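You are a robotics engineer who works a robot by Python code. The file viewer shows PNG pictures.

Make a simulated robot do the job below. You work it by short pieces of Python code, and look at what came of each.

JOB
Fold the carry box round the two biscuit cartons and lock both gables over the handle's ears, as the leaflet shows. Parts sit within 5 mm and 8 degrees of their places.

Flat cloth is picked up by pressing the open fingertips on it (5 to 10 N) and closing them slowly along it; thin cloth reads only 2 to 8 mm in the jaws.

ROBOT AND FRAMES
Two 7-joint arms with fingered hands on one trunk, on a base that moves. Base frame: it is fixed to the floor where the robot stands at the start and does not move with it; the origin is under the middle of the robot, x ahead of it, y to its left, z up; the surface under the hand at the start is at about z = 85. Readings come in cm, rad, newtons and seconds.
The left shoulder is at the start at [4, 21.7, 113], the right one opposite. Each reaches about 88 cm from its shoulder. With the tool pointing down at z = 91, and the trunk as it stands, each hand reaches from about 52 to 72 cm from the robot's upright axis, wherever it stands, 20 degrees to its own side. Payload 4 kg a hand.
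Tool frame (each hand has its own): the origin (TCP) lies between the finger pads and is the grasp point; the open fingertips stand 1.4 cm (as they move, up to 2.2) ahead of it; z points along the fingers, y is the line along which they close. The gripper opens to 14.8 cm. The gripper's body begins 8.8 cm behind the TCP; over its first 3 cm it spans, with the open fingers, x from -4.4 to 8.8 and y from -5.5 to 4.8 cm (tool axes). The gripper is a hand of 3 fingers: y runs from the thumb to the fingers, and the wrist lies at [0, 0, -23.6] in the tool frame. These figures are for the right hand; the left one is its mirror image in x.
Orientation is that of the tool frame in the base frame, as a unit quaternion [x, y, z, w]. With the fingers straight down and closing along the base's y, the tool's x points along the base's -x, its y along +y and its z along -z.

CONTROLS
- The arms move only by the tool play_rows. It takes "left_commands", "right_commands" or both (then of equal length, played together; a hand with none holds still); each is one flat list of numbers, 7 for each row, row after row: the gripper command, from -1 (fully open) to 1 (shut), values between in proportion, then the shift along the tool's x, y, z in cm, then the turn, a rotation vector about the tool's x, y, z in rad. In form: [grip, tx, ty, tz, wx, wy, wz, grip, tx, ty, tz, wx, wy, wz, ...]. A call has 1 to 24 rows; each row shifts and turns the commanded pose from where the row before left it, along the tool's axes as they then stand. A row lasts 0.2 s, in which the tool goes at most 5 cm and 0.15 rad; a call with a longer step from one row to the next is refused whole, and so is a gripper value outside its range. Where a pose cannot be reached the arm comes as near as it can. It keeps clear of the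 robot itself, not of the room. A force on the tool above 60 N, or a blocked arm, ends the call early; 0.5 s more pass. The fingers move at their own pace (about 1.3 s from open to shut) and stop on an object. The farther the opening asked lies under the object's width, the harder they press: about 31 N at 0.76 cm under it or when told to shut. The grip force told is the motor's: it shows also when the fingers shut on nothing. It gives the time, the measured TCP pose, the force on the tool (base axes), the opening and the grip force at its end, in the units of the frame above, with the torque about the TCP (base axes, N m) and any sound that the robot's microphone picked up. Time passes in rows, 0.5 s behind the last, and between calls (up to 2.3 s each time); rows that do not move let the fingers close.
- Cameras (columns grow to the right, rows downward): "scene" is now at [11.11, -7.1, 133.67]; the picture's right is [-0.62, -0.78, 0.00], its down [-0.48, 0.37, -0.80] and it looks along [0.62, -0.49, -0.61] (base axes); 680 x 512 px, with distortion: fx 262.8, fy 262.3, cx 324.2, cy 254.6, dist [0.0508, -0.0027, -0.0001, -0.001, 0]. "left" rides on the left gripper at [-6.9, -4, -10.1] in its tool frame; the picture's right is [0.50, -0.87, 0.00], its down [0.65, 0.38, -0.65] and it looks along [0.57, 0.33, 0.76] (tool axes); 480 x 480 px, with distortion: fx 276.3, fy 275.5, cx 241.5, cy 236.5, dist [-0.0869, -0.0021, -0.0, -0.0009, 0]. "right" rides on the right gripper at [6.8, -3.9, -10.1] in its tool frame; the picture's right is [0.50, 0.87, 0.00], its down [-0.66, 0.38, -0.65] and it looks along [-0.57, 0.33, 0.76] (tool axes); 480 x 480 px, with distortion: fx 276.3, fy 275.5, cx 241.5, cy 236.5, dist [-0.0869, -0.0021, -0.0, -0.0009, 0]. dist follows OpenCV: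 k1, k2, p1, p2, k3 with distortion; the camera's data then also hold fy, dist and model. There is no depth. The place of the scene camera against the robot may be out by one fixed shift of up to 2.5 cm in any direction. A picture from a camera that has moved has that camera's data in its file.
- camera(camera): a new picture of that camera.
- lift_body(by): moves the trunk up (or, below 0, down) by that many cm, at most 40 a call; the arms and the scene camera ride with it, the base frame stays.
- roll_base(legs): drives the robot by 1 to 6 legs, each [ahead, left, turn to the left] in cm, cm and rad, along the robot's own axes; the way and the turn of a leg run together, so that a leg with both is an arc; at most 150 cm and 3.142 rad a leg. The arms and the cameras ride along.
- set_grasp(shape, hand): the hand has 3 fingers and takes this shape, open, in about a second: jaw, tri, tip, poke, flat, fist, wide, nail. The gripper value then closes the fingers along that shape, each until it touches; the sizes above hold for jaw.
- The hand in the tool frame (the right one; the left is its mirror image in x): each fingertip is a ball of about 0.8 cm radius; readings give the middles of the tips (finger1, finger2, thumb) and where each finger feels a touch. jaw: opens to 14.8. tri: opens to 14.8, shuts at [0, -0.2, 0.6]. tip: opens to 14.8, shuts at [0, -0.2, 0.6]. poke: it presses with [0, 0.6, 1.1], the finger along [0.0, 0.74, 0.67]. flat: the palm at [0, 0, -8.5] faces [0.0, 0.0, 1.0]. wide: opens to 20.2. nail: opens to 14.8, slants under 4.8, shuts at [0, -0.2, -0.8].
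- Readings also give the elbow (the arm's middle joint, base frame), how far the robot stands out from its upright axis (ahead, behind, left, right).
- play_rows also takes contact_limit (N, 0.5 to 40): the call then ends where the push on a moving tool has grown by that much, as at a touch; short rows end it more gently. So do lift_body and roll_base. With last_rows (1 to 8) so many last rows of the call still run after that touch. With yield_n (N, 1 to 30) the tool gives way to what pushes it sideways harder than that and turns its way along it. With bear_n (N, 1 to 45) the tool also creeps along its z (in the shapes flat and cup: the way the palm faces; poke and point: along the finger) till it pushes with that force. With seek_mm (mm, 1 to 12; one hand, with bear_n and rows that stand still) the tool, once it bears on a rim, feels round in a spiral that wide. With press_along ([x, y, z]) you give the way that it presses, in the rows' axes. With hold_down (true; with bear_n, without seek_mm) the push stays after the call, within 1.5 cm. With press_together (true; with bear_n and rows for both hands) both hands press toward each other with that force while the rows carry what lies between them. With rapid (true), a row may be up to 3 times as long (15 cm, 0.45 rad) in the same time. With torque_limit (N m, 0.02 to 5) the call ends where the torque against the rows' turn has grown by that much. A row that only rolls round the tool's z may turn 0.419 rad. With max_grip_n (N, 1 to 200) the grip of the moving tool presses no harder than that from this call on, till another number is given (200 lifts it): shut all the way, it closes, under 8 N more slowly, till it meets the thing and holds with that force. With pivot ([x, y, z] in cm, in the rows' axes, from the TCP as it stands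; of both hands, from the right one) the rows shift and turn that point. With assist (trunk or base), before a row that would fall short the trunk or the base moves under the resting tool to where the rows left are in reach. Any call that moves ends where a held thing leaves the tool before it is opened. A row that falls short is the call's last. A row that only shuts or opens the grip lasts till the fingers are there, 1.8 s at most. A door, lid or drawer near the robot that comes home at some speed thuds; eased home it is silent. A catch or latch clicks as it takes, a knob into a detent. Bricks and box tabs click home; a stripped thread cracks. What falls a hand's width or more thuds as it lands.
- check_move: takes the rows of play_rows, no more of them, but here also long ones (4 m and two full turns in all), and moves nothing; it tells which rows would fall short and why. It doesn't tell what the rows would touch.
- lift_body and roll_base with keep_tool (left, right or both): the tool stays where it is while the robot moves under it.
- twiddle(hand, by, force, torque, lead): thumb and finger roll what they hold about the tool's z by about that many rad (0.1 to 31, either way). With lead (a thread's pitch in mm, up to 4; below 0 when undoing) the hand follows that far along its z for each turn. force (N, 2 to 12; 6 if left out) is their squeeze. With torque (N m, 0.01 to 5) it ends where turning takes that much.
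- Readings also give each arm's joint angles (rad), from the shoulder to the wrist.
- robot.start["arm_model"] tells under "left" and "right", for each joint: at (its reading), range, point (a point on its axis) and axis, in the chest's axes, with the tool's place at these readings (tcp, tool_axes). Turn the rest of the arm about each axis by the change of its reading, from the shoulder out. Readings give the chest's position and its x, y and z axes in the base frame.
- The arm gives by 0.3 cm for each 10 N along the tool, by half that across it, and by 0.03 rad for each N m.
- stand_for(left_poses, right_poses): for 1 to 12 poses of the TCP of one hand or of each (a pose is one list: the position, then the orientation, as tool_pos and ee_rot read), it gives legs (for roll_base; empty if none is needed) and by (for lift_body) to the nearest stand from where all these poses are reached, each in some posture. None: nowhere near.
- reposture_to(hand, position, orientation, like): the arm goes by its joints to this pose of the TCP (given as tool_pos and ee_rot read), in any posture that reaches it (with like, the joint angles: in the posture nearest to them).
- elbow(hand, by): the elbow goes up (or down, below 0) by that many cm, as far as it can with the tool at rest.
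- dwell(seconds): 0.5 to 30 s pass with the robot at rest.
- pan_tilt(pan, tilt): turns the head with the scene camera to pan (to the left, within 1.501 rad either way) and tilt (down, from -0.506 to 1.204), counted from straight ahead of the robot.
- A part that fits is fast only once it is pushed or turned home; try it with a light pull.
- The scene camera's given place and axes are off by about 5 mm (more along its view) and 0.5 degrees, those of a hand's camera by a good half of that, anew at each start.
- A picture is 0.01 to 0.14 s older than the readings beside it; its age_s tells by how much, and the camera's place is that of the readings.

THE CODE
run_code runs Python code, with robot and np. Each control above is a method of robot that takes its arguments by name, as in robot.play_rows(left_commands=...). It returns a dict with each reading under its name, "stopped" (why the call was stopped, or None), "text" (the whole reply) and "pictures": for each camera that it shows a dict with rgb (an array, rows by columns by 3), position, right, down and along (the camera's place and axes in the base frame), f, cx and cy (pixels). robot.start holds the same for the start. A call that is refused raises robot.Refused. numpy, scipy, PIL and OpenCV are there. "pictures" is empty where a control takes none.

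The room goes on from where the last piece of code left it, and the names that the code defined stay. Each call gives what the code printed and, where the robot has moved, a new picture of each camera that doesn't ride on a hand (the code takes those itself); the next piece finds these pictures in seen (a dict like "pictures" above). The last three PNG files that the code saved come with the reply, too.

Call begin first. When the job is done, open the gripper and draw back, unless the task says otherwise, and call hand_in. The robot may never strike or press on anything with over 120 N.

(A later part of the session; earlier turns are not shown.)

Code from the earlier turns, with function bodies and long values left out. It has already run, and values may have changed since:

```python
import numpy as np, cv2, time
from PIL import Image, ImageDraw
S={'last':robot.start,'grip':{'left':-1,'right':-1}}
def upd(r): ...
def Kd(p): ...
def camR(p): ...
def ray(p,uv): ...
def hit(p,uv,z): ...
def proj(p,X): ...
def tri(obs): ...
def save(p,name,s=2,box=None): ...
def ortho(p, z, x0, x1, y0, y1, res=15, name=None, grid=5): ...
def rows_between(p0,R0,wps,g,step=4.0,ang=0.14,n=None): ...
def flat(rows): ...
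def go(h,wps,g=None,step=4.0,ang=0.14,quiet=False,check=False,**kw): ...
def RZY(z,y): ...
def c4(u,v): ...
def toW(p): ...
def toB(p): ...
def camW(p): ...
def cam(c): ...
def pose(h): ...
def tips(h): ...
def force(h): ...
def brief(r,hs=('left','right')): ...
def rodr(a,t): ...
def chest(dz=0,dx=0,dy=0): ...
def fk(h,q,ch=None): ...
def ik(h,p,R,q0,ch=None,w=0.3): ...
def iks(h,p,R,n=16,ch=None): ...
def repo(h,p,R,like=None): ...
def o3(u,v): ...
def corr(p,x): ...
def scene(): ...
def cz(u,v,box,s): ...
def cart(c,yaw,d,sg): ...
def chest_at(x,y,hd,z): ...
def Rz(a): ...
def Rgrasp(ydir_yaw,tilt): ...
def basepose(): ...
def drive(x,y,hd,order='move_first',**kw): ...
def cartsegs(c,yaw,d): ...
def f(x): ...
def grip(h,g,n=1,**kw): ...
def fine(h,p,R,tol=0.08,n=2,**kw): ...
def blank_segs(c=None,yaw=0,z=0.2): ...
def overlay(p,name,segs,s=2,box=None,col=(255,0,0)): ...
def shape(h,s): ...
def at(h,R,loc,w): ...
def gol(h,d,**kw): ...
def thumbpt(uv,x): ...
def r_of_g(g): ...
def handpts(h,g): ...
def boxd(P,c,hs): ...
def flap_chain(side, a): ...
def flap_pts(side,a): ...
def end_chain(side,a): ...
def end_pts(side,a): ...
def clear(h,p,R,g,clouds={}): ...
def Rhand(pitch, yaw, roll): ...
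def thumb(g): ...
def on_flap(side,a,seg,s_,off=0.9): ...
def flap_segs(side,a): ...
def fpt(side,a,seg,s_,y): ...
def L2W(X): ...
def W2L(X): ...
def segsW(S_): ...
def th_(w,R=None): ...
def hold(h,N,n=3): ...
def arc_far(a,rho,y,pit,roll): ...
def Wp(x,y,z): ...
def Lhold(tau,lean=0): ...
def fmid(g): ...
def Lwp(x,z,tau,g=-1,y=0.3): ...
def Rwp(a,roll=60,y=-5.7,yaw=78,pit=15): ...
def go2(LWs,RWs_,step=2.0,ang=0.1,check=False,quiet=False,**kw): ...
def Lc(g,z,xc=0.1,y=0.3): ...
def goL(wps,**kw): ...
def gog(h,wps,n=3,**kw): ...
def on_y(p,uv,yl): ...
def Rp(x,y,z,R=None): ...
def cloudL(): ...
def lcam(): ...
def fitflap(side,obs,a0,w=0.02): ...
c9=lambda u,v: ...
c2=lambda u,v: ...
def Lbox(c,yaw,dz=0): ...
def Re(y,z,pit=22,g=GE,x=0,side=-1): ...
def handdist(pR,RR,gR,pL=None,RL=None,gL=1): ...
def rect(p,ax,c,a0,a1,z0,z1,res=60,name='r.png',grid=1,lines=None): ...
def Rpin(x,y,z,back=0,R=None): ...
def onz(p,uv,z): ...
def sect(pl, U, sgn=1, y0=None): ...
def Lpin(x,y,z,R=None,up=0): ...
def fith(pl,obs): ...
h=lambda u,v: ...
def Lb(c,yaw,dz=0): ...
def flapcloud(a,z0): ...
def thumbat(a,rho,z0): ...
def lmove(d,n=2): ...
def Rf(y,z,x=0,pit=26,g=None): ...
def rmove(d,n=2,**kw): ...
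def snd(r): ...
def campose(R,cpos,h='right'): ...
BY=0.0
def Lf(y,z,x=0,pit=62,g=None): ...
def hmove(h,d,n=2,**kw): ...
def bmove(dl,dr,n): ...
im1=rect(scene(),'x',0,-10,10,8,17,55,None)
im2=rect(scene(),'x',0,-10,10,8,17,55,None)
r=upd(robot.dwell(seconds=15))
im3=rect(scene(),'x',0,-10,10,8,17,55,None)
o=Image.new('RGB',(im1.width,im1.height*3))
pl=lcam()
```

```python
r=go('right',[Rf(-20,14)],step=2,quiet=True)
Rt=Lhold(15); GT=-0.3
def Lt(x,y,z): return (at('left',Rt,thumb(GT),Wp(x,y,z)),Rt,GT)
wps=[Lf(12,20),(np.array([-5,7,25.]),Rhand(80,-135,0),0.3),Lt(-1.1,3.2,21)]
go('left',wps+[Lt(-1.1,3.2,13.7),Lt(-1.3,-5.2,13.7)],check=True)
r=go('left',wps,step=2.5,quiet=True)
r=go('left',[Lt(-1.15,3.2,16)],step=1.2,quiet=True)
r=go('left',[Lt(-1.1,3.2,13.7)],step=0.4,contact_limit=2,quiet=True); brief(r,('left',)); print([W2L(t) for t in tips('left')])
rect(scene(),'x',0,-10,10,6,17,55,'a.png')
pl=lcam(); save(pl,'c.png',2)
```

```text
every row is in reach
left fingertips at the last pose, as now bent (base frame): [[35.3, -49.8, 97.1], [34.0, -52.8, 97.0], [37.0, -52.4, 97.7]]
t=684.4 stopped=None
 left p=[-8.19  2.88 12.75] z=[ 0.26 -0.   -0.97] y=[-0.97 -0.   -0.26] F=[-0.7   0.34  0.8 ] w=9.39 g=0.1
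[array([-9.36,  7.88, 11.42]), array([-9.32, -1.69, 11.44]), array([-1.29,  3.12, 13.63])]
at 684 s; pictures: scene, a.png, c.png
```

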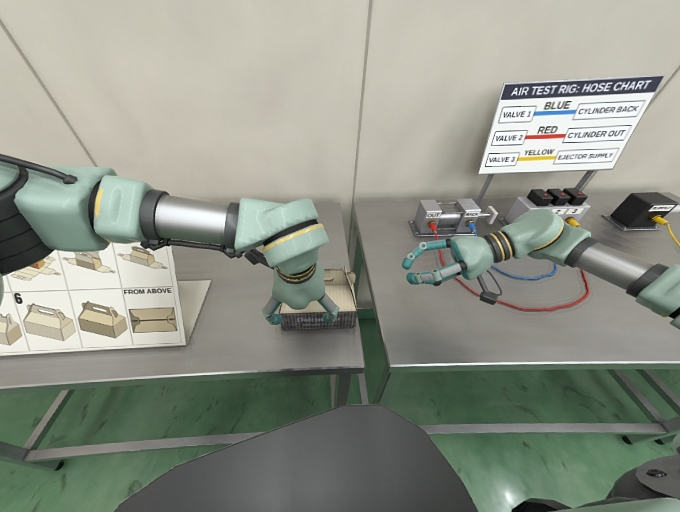

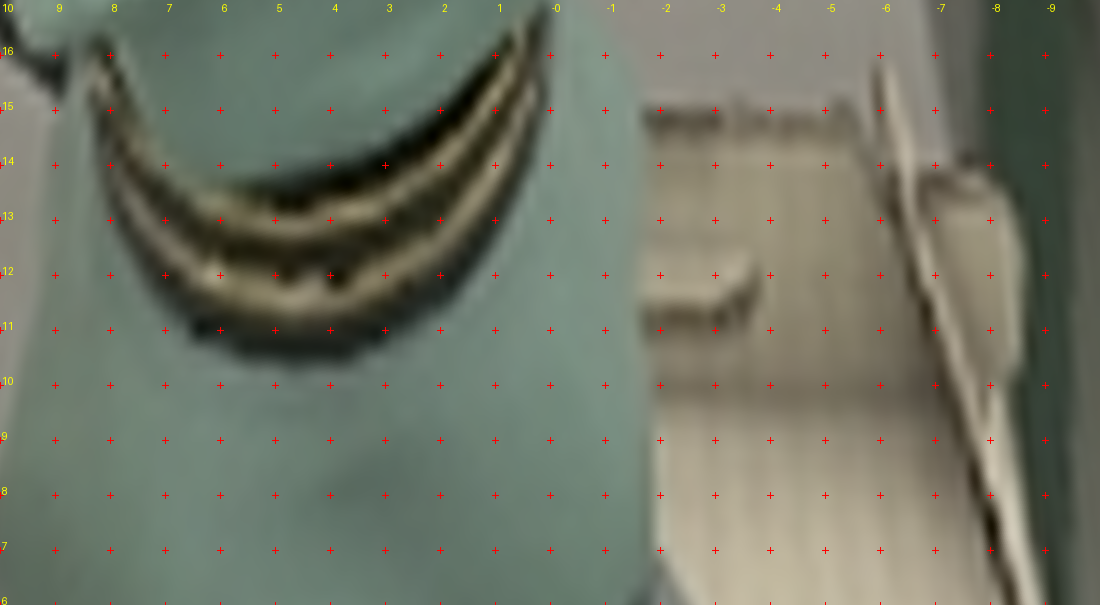

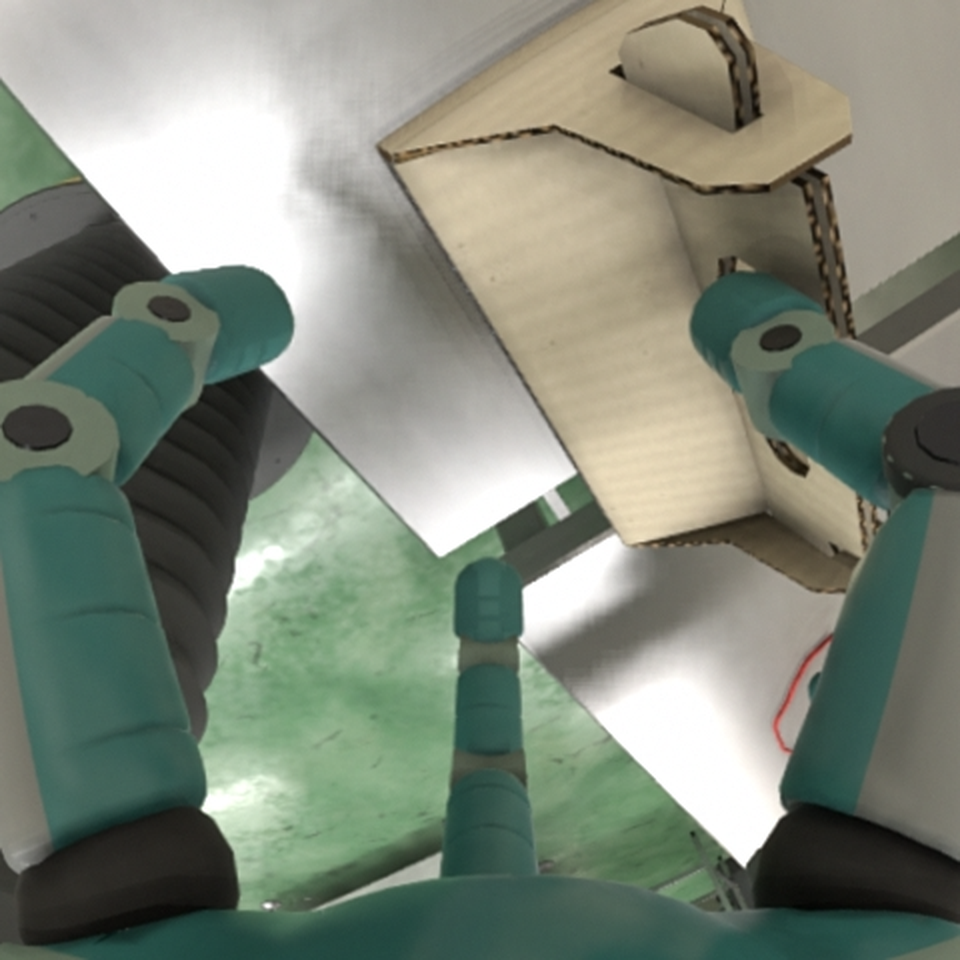

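```python
r=go('left',[Lt(-0.85,4.2,13.7)],step=0.3,contact_limit=1.5,quiet=True); print(r['stopped'],W2L(tips('left')[2]),r.get('left_touch'))
ims=[]
def snap():
    pl=lcam(); ims.append(Image.fromarray(pl['rgb']).crop((170,0,480,200)).resize((775,500),Image.LANCZOS))
snap()
for i in range(5):
    r=hmove('left',[0,0.3,0],2); print(W2L(tips('left')[2]),snd(r),r.get('left_touch'),force('left'))
    if i in(1,3,4): snap()
o=Image.new('RGB',(1550,1000)); [o.paste(m,((k%2)*775,(k//2)*500)) for k,m in enumerate(ims)]; o.save('c.png')
rect(scene(),'x',0,-10,10,6,17,55,'a.png')
```

```text
None [-0.85  4.11 13.66] None
[-0.75  4.55 13.67] [] None [-0.02 -0.45  0.5 ]
[-0.88  4.68 13.62] [] None [-0.15  0.81 -0.1 ]
[-0.85  5.15 13.71] [] None [-0.26  0.32 -0.5 ]
[-1.02  5.53 13.7 ] [] [None, None, [-0.68, -6.07, -0.37]] [-0.57  0.29 -0.6 ]
[-0.91  5.63 13.75] [] [None, None, [-0.71, -6.0, -0.35]] [-0.24 -1.65  0.4 ]
at 691 s; pictures: scene, c.png, a.png
```

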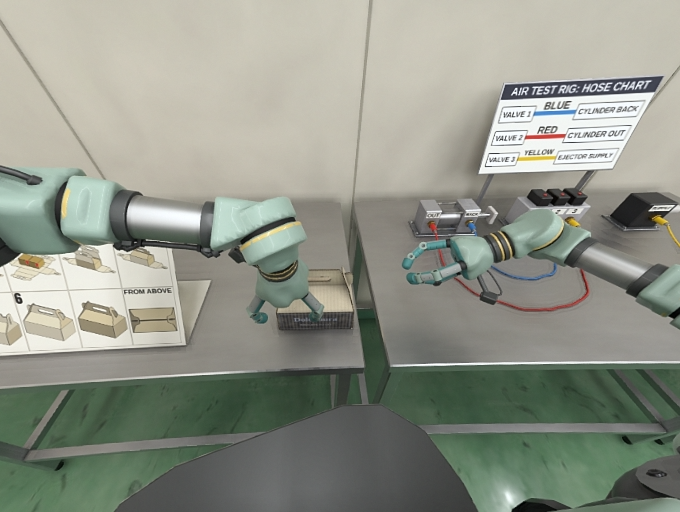

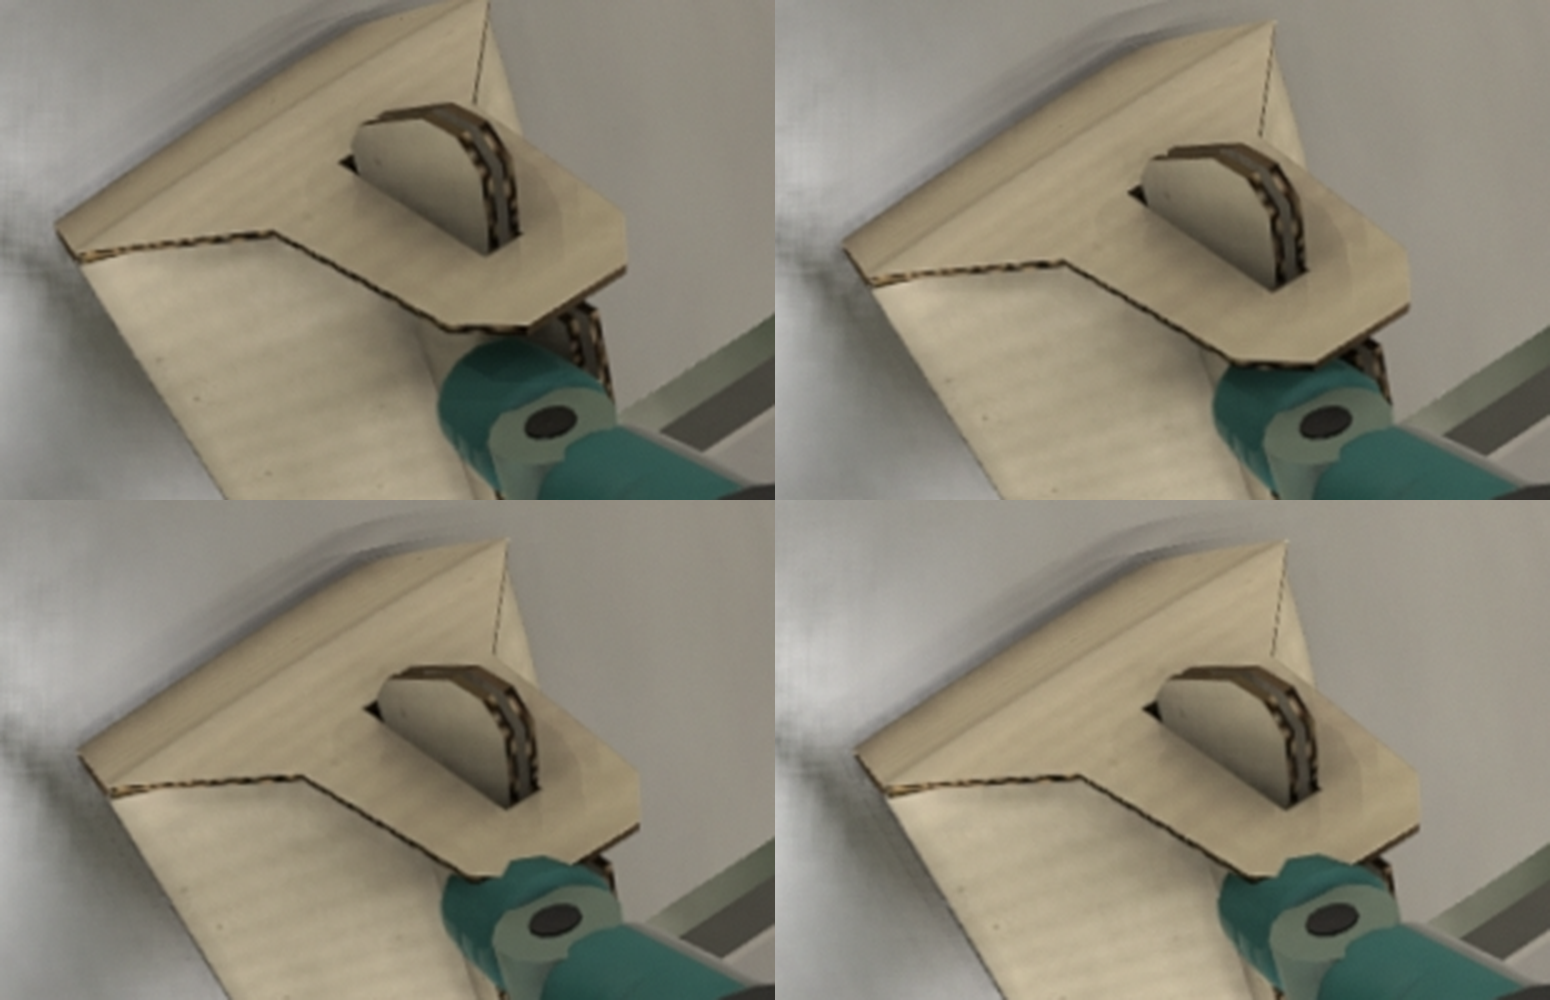

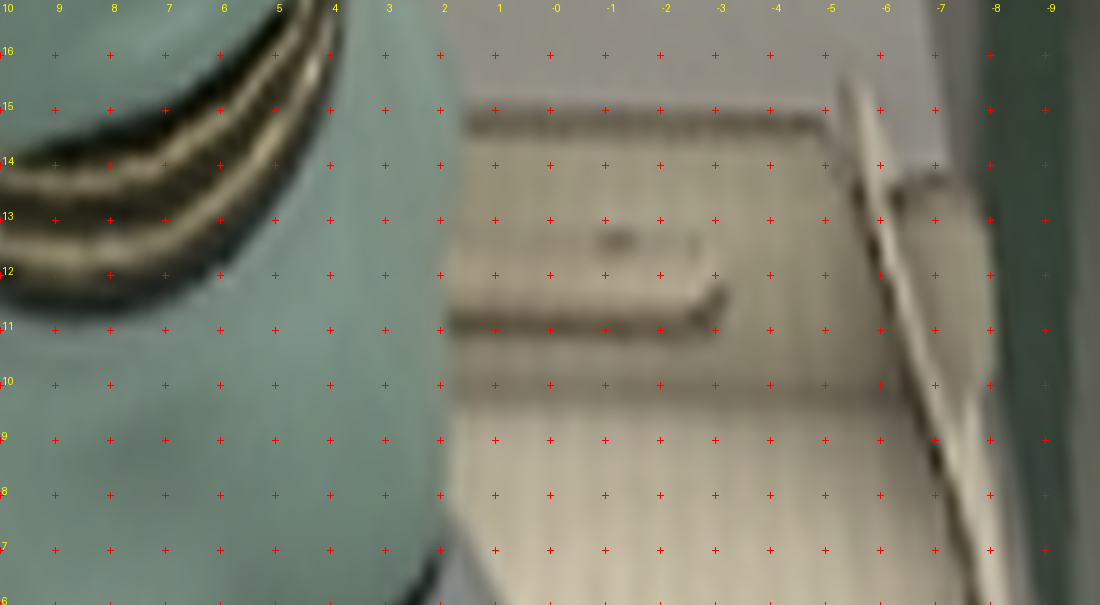

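```python
r=hmove('left',[0,-1.0,0],3)
r=go('left',[Lt(-1.2,2,13.7),Lt(-1.1,-3.0,13.7)],step=0.6,contact_limit=1.5,quiet=True); print(r['stopped'],W2L(tips('left')[2]),r.get('left_touch'))
pR=cam('right')
for i in range(6):
    r=hmove('left',[0,-0.3,0],2); print(W2L(tips('left')[2]),snd(r),r.get('left_touch'),force('left'))
    if W2L(tips('left')[2])[1]<-4.35: break
r=hmove('left',[0,1.5,0],4); print(snd(r))
r=go('left',[Lt(-1.4,-1.5,15),Lt(-1.6,-1,21)],step=1,contact_limit=2,quiet=True); print(r['stopped'])
r=go('left',[(np.array([-8,6,28.]),Lhold(0),-1)],step=2.5,quiet=True)
r=upd(robot.dwell(seconds=3)); print(snd(r))
rect(scene(),'x',0,-10,10,6,17,55,'a.png')
pl=lcam(); save(pl,'c.png',2)
```

```text
None [-1.01 -3.11 13.75] None
[-1.2  -3.52 13.74] [] None [ 1.13  0.41 -0.3 ]
[-1.11 -3.62 13.74] [] None [-0.86 -0.28  0.1 ]
[-1.12 -4.01 13.68] [] None [0.07 0.8  0.3 ]
[-1.16 -4.23 13.76] [] None [ 0.34 -1.71  0.  ]
[-1.05 -4.6  13.76] [] [None, None, [0.6, -6.02, -0.42]] [0.6 0.6 1. ]
[]
None
[]
at 712 s; pictures: scene, a.png, c.png
```

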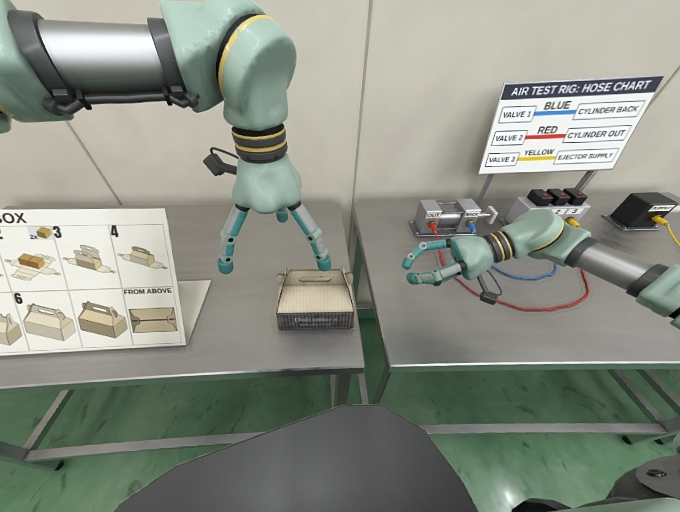

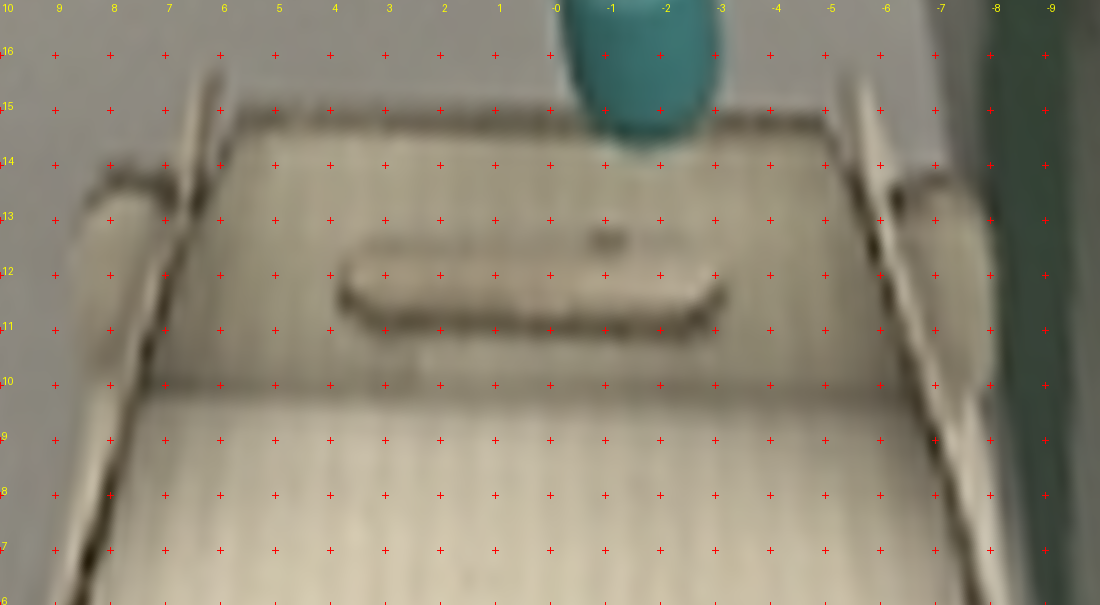

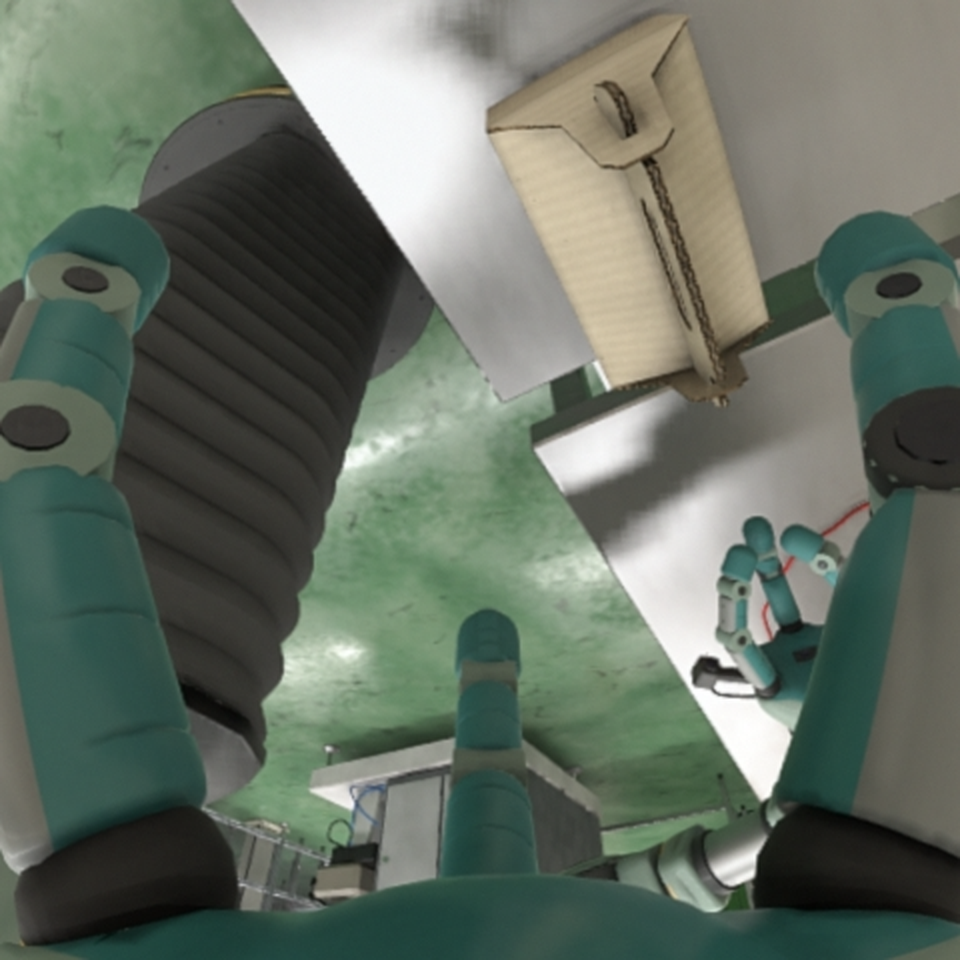

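```python
r=go('left',[Lt(-1.5,-1,21)],step=2.5,quiet=True)
r=go('left',[Lt(-1.3,-2,16),Lt(-1.1,-3.0,13.75),Lt(-1.05,-4.2,13.75)],step=0.7,contact_limit=2,quiet=True); print(r['stopped'],W2L(tips('left')[2]),r.get('left_touch'))
for i in range(6):
    r=hmove('left',[0,-0.25,0],2); print(W2L(tips('left')[2]),snd(r),r.get('left_touch'),force('left'))
    if W2L(tips('left')[2])[1]<-5.1: break
r=hmove('left',[0,1.8,0],4); print(snd(r))
r=go('left',[Lt(-1.4,-1.5,15),Lt(-1.6,-1,21)],step=1,contact_limit=2,quiet=True); print(r['stopped'])
r=go('left',[(np.array([-8,9,30.]),Lhold(0),-1)],step=2.5,quiet=True)
r=go('right',[(Wp(-3.9,-14,20.0),Rhand(50,90,-90),-1)],step=2.5,quiet=True)
r=upd(robot.dwell(seconds=3)); print(snd(r))
rect(scene(),'x',0,-10,10,6,17,55,'a.png')
pl=lcam(); save(pl,'c.png',2)
p=cam('right'); save(p,'b.png',4,(100,0,360,230))
```

```text
None [-1.1  -4.03 13.68] None
[-1.14 -4.34 13.85] [] None [ 0.03 -0.54  0.4 ]
[-1.22 -4.56 13.62] [] None [ 0.16 -0.59  0.2 ]
[-1.27 -4.71 13.8 ] [] [None, None, [0.73, -5.81, -0.23]] [0.02 0.45 0.5 ]
[-1.03 -4.92 13.74] [] [None, None, [0.71, -6.0, -0.21]] [-0.01 -0.22 -0.9 ]
[-1.14 -5.17 13.98] [] [None, None, [0.75, -5.93, -0.08]] [-0.02  0.76 -1.2 ]
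[]
None
[]
at 736 s; pictures: scene, a.png, c.png, b.png
```

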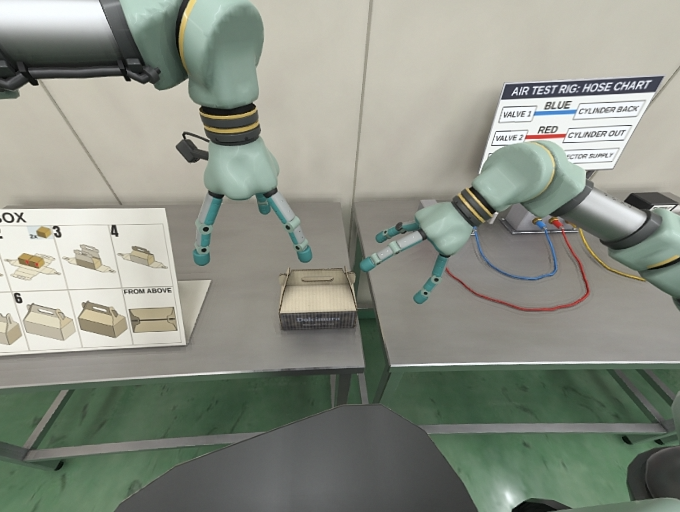

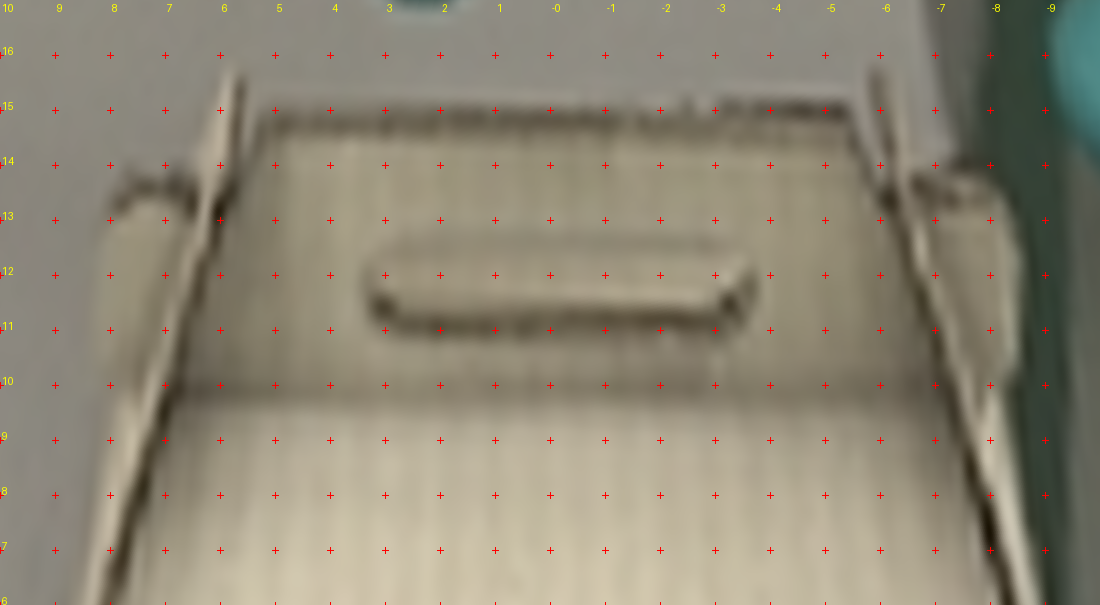

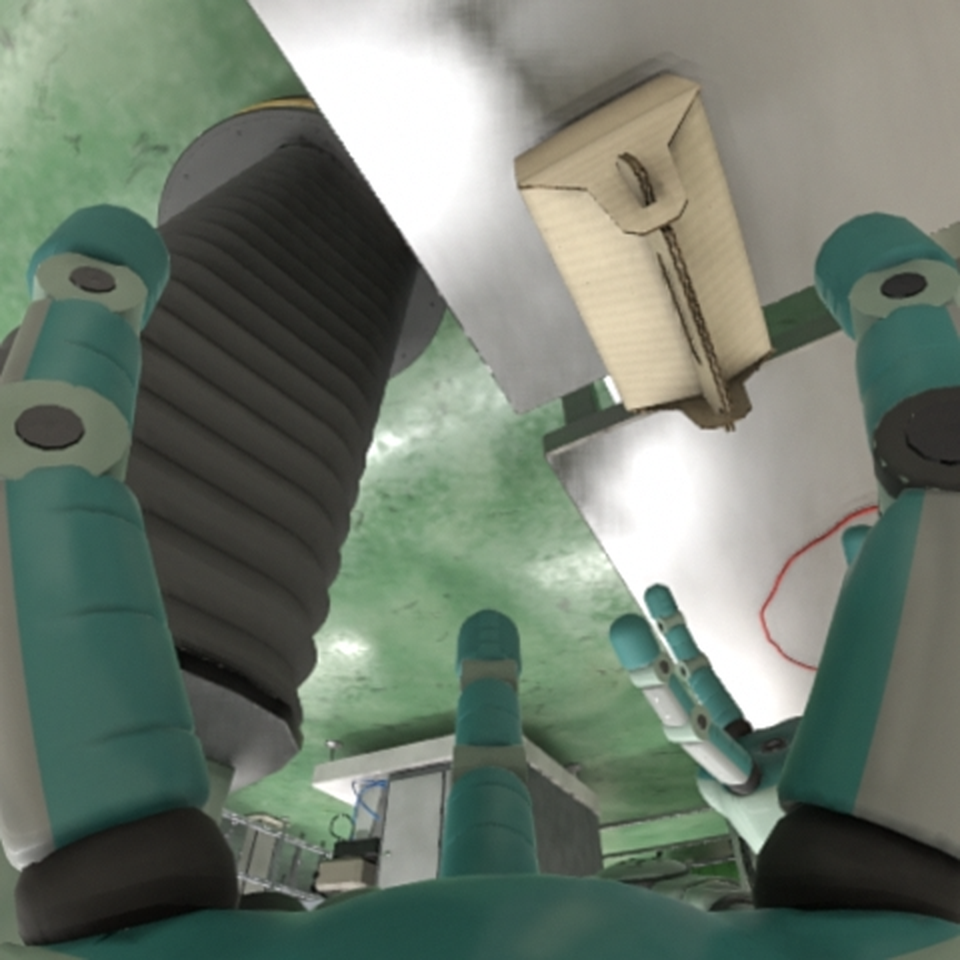

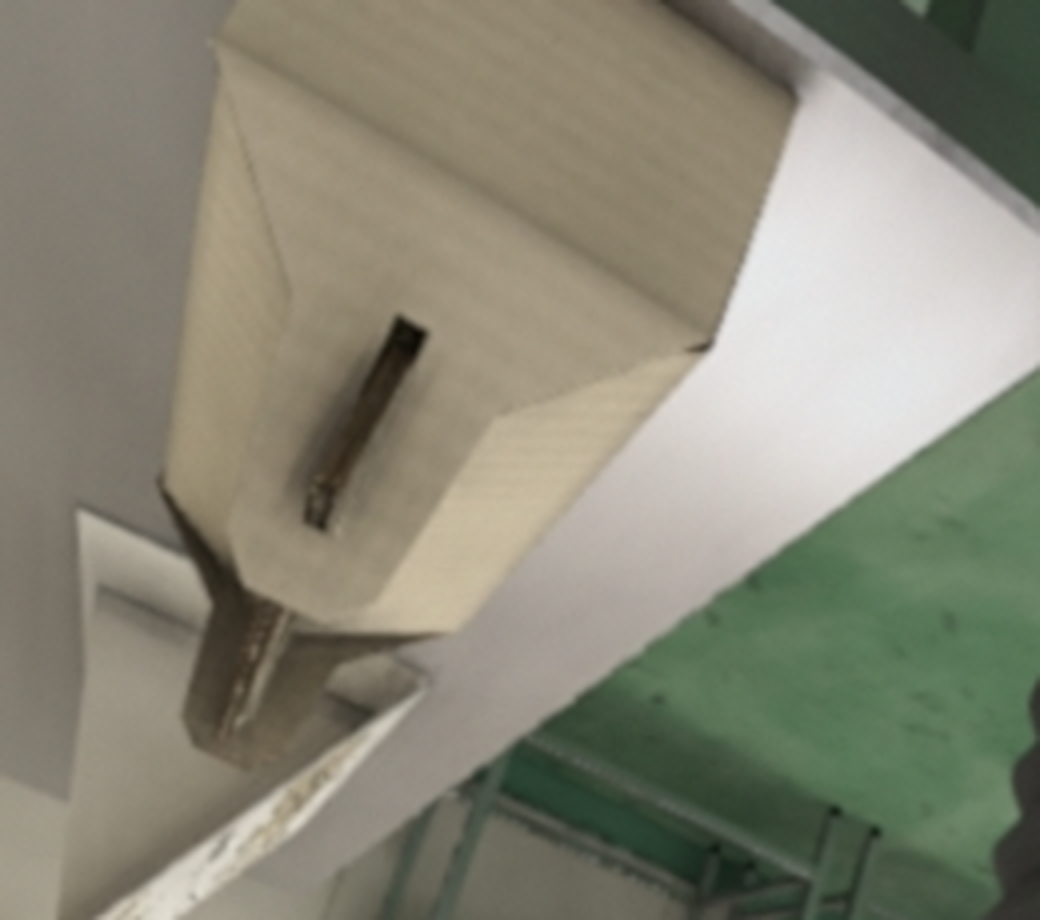

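```python
r=go('right',[(np.array([-10,-27,28.]),Rhand(50,85,-70),-1)],step=3,quiet=True)
r=go('left',[(np.array([-12,12,34.]),Lhold(0),-1)],step=2.5,quiet=True)
r=upd(robot.dwell(seconds=20)); brief(r); print(snd(r))
sc=scene()
rect(sc,'x',0,-10,10,6,17,55,'a.png')
save(sc,'b.png',3,(0,170,440,400))
```

```text
t=759.3 stopped=None
 left p=[-12.05  11.96  33.76] z=[-0.01  0.   -1.  ] y=[-1.    0.    0.01] F=[ 0.02 -0.76  0.  ] w=14.68 g=0.1
 right p=[ -9.93 -27.11  28.13] z=[ 0.06  0.64 -0.77] y=[-0.91  0.34  0.22] F=[-0.47 -0.65  0.2 ] w=14.71 g=0.1
  left_mean force: [-0.04, 0.01, 0.0]
  right_mean force: [-0.09, -0.04, 0.01]
[]
at 759 s; pictures: scene, a.png, b.png
```

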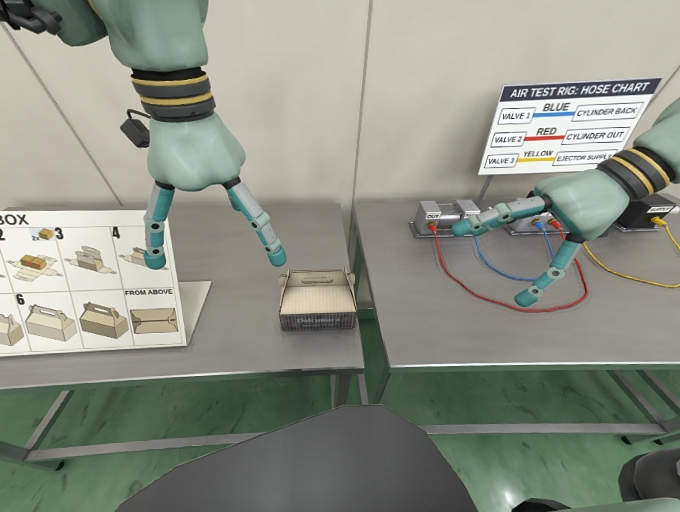

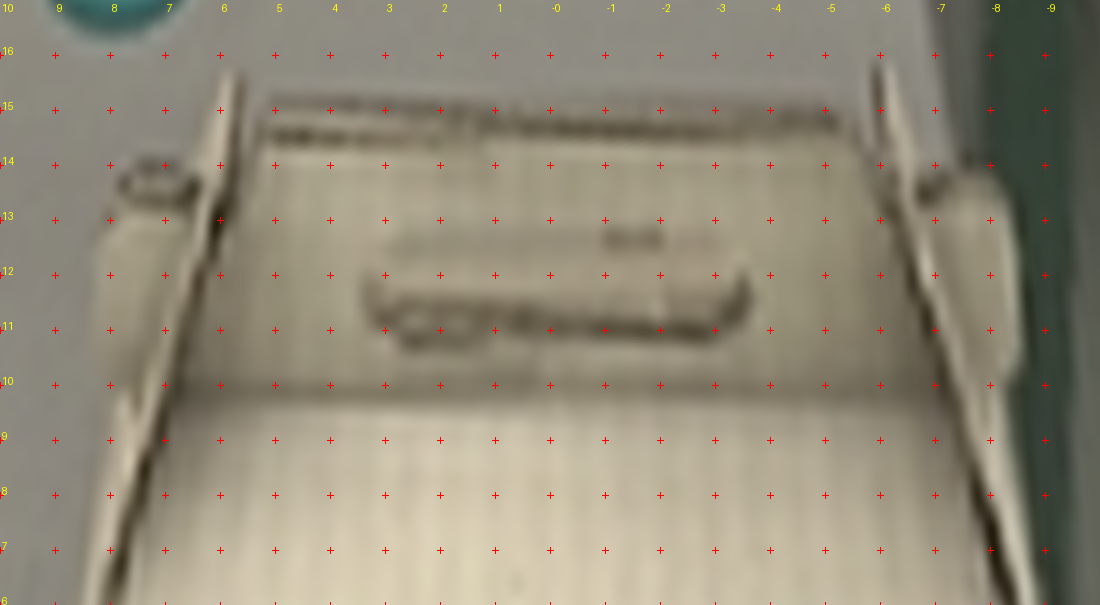

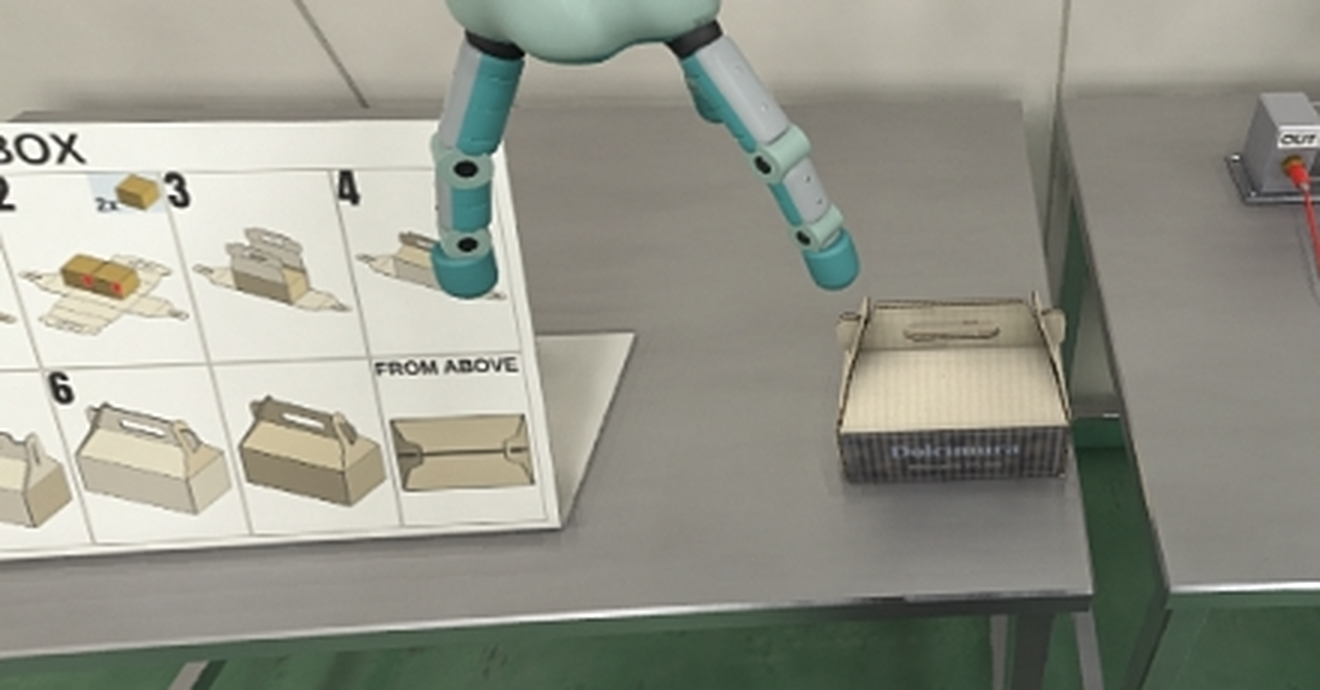

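Request:
hand_in()

```text
Handed in.
```

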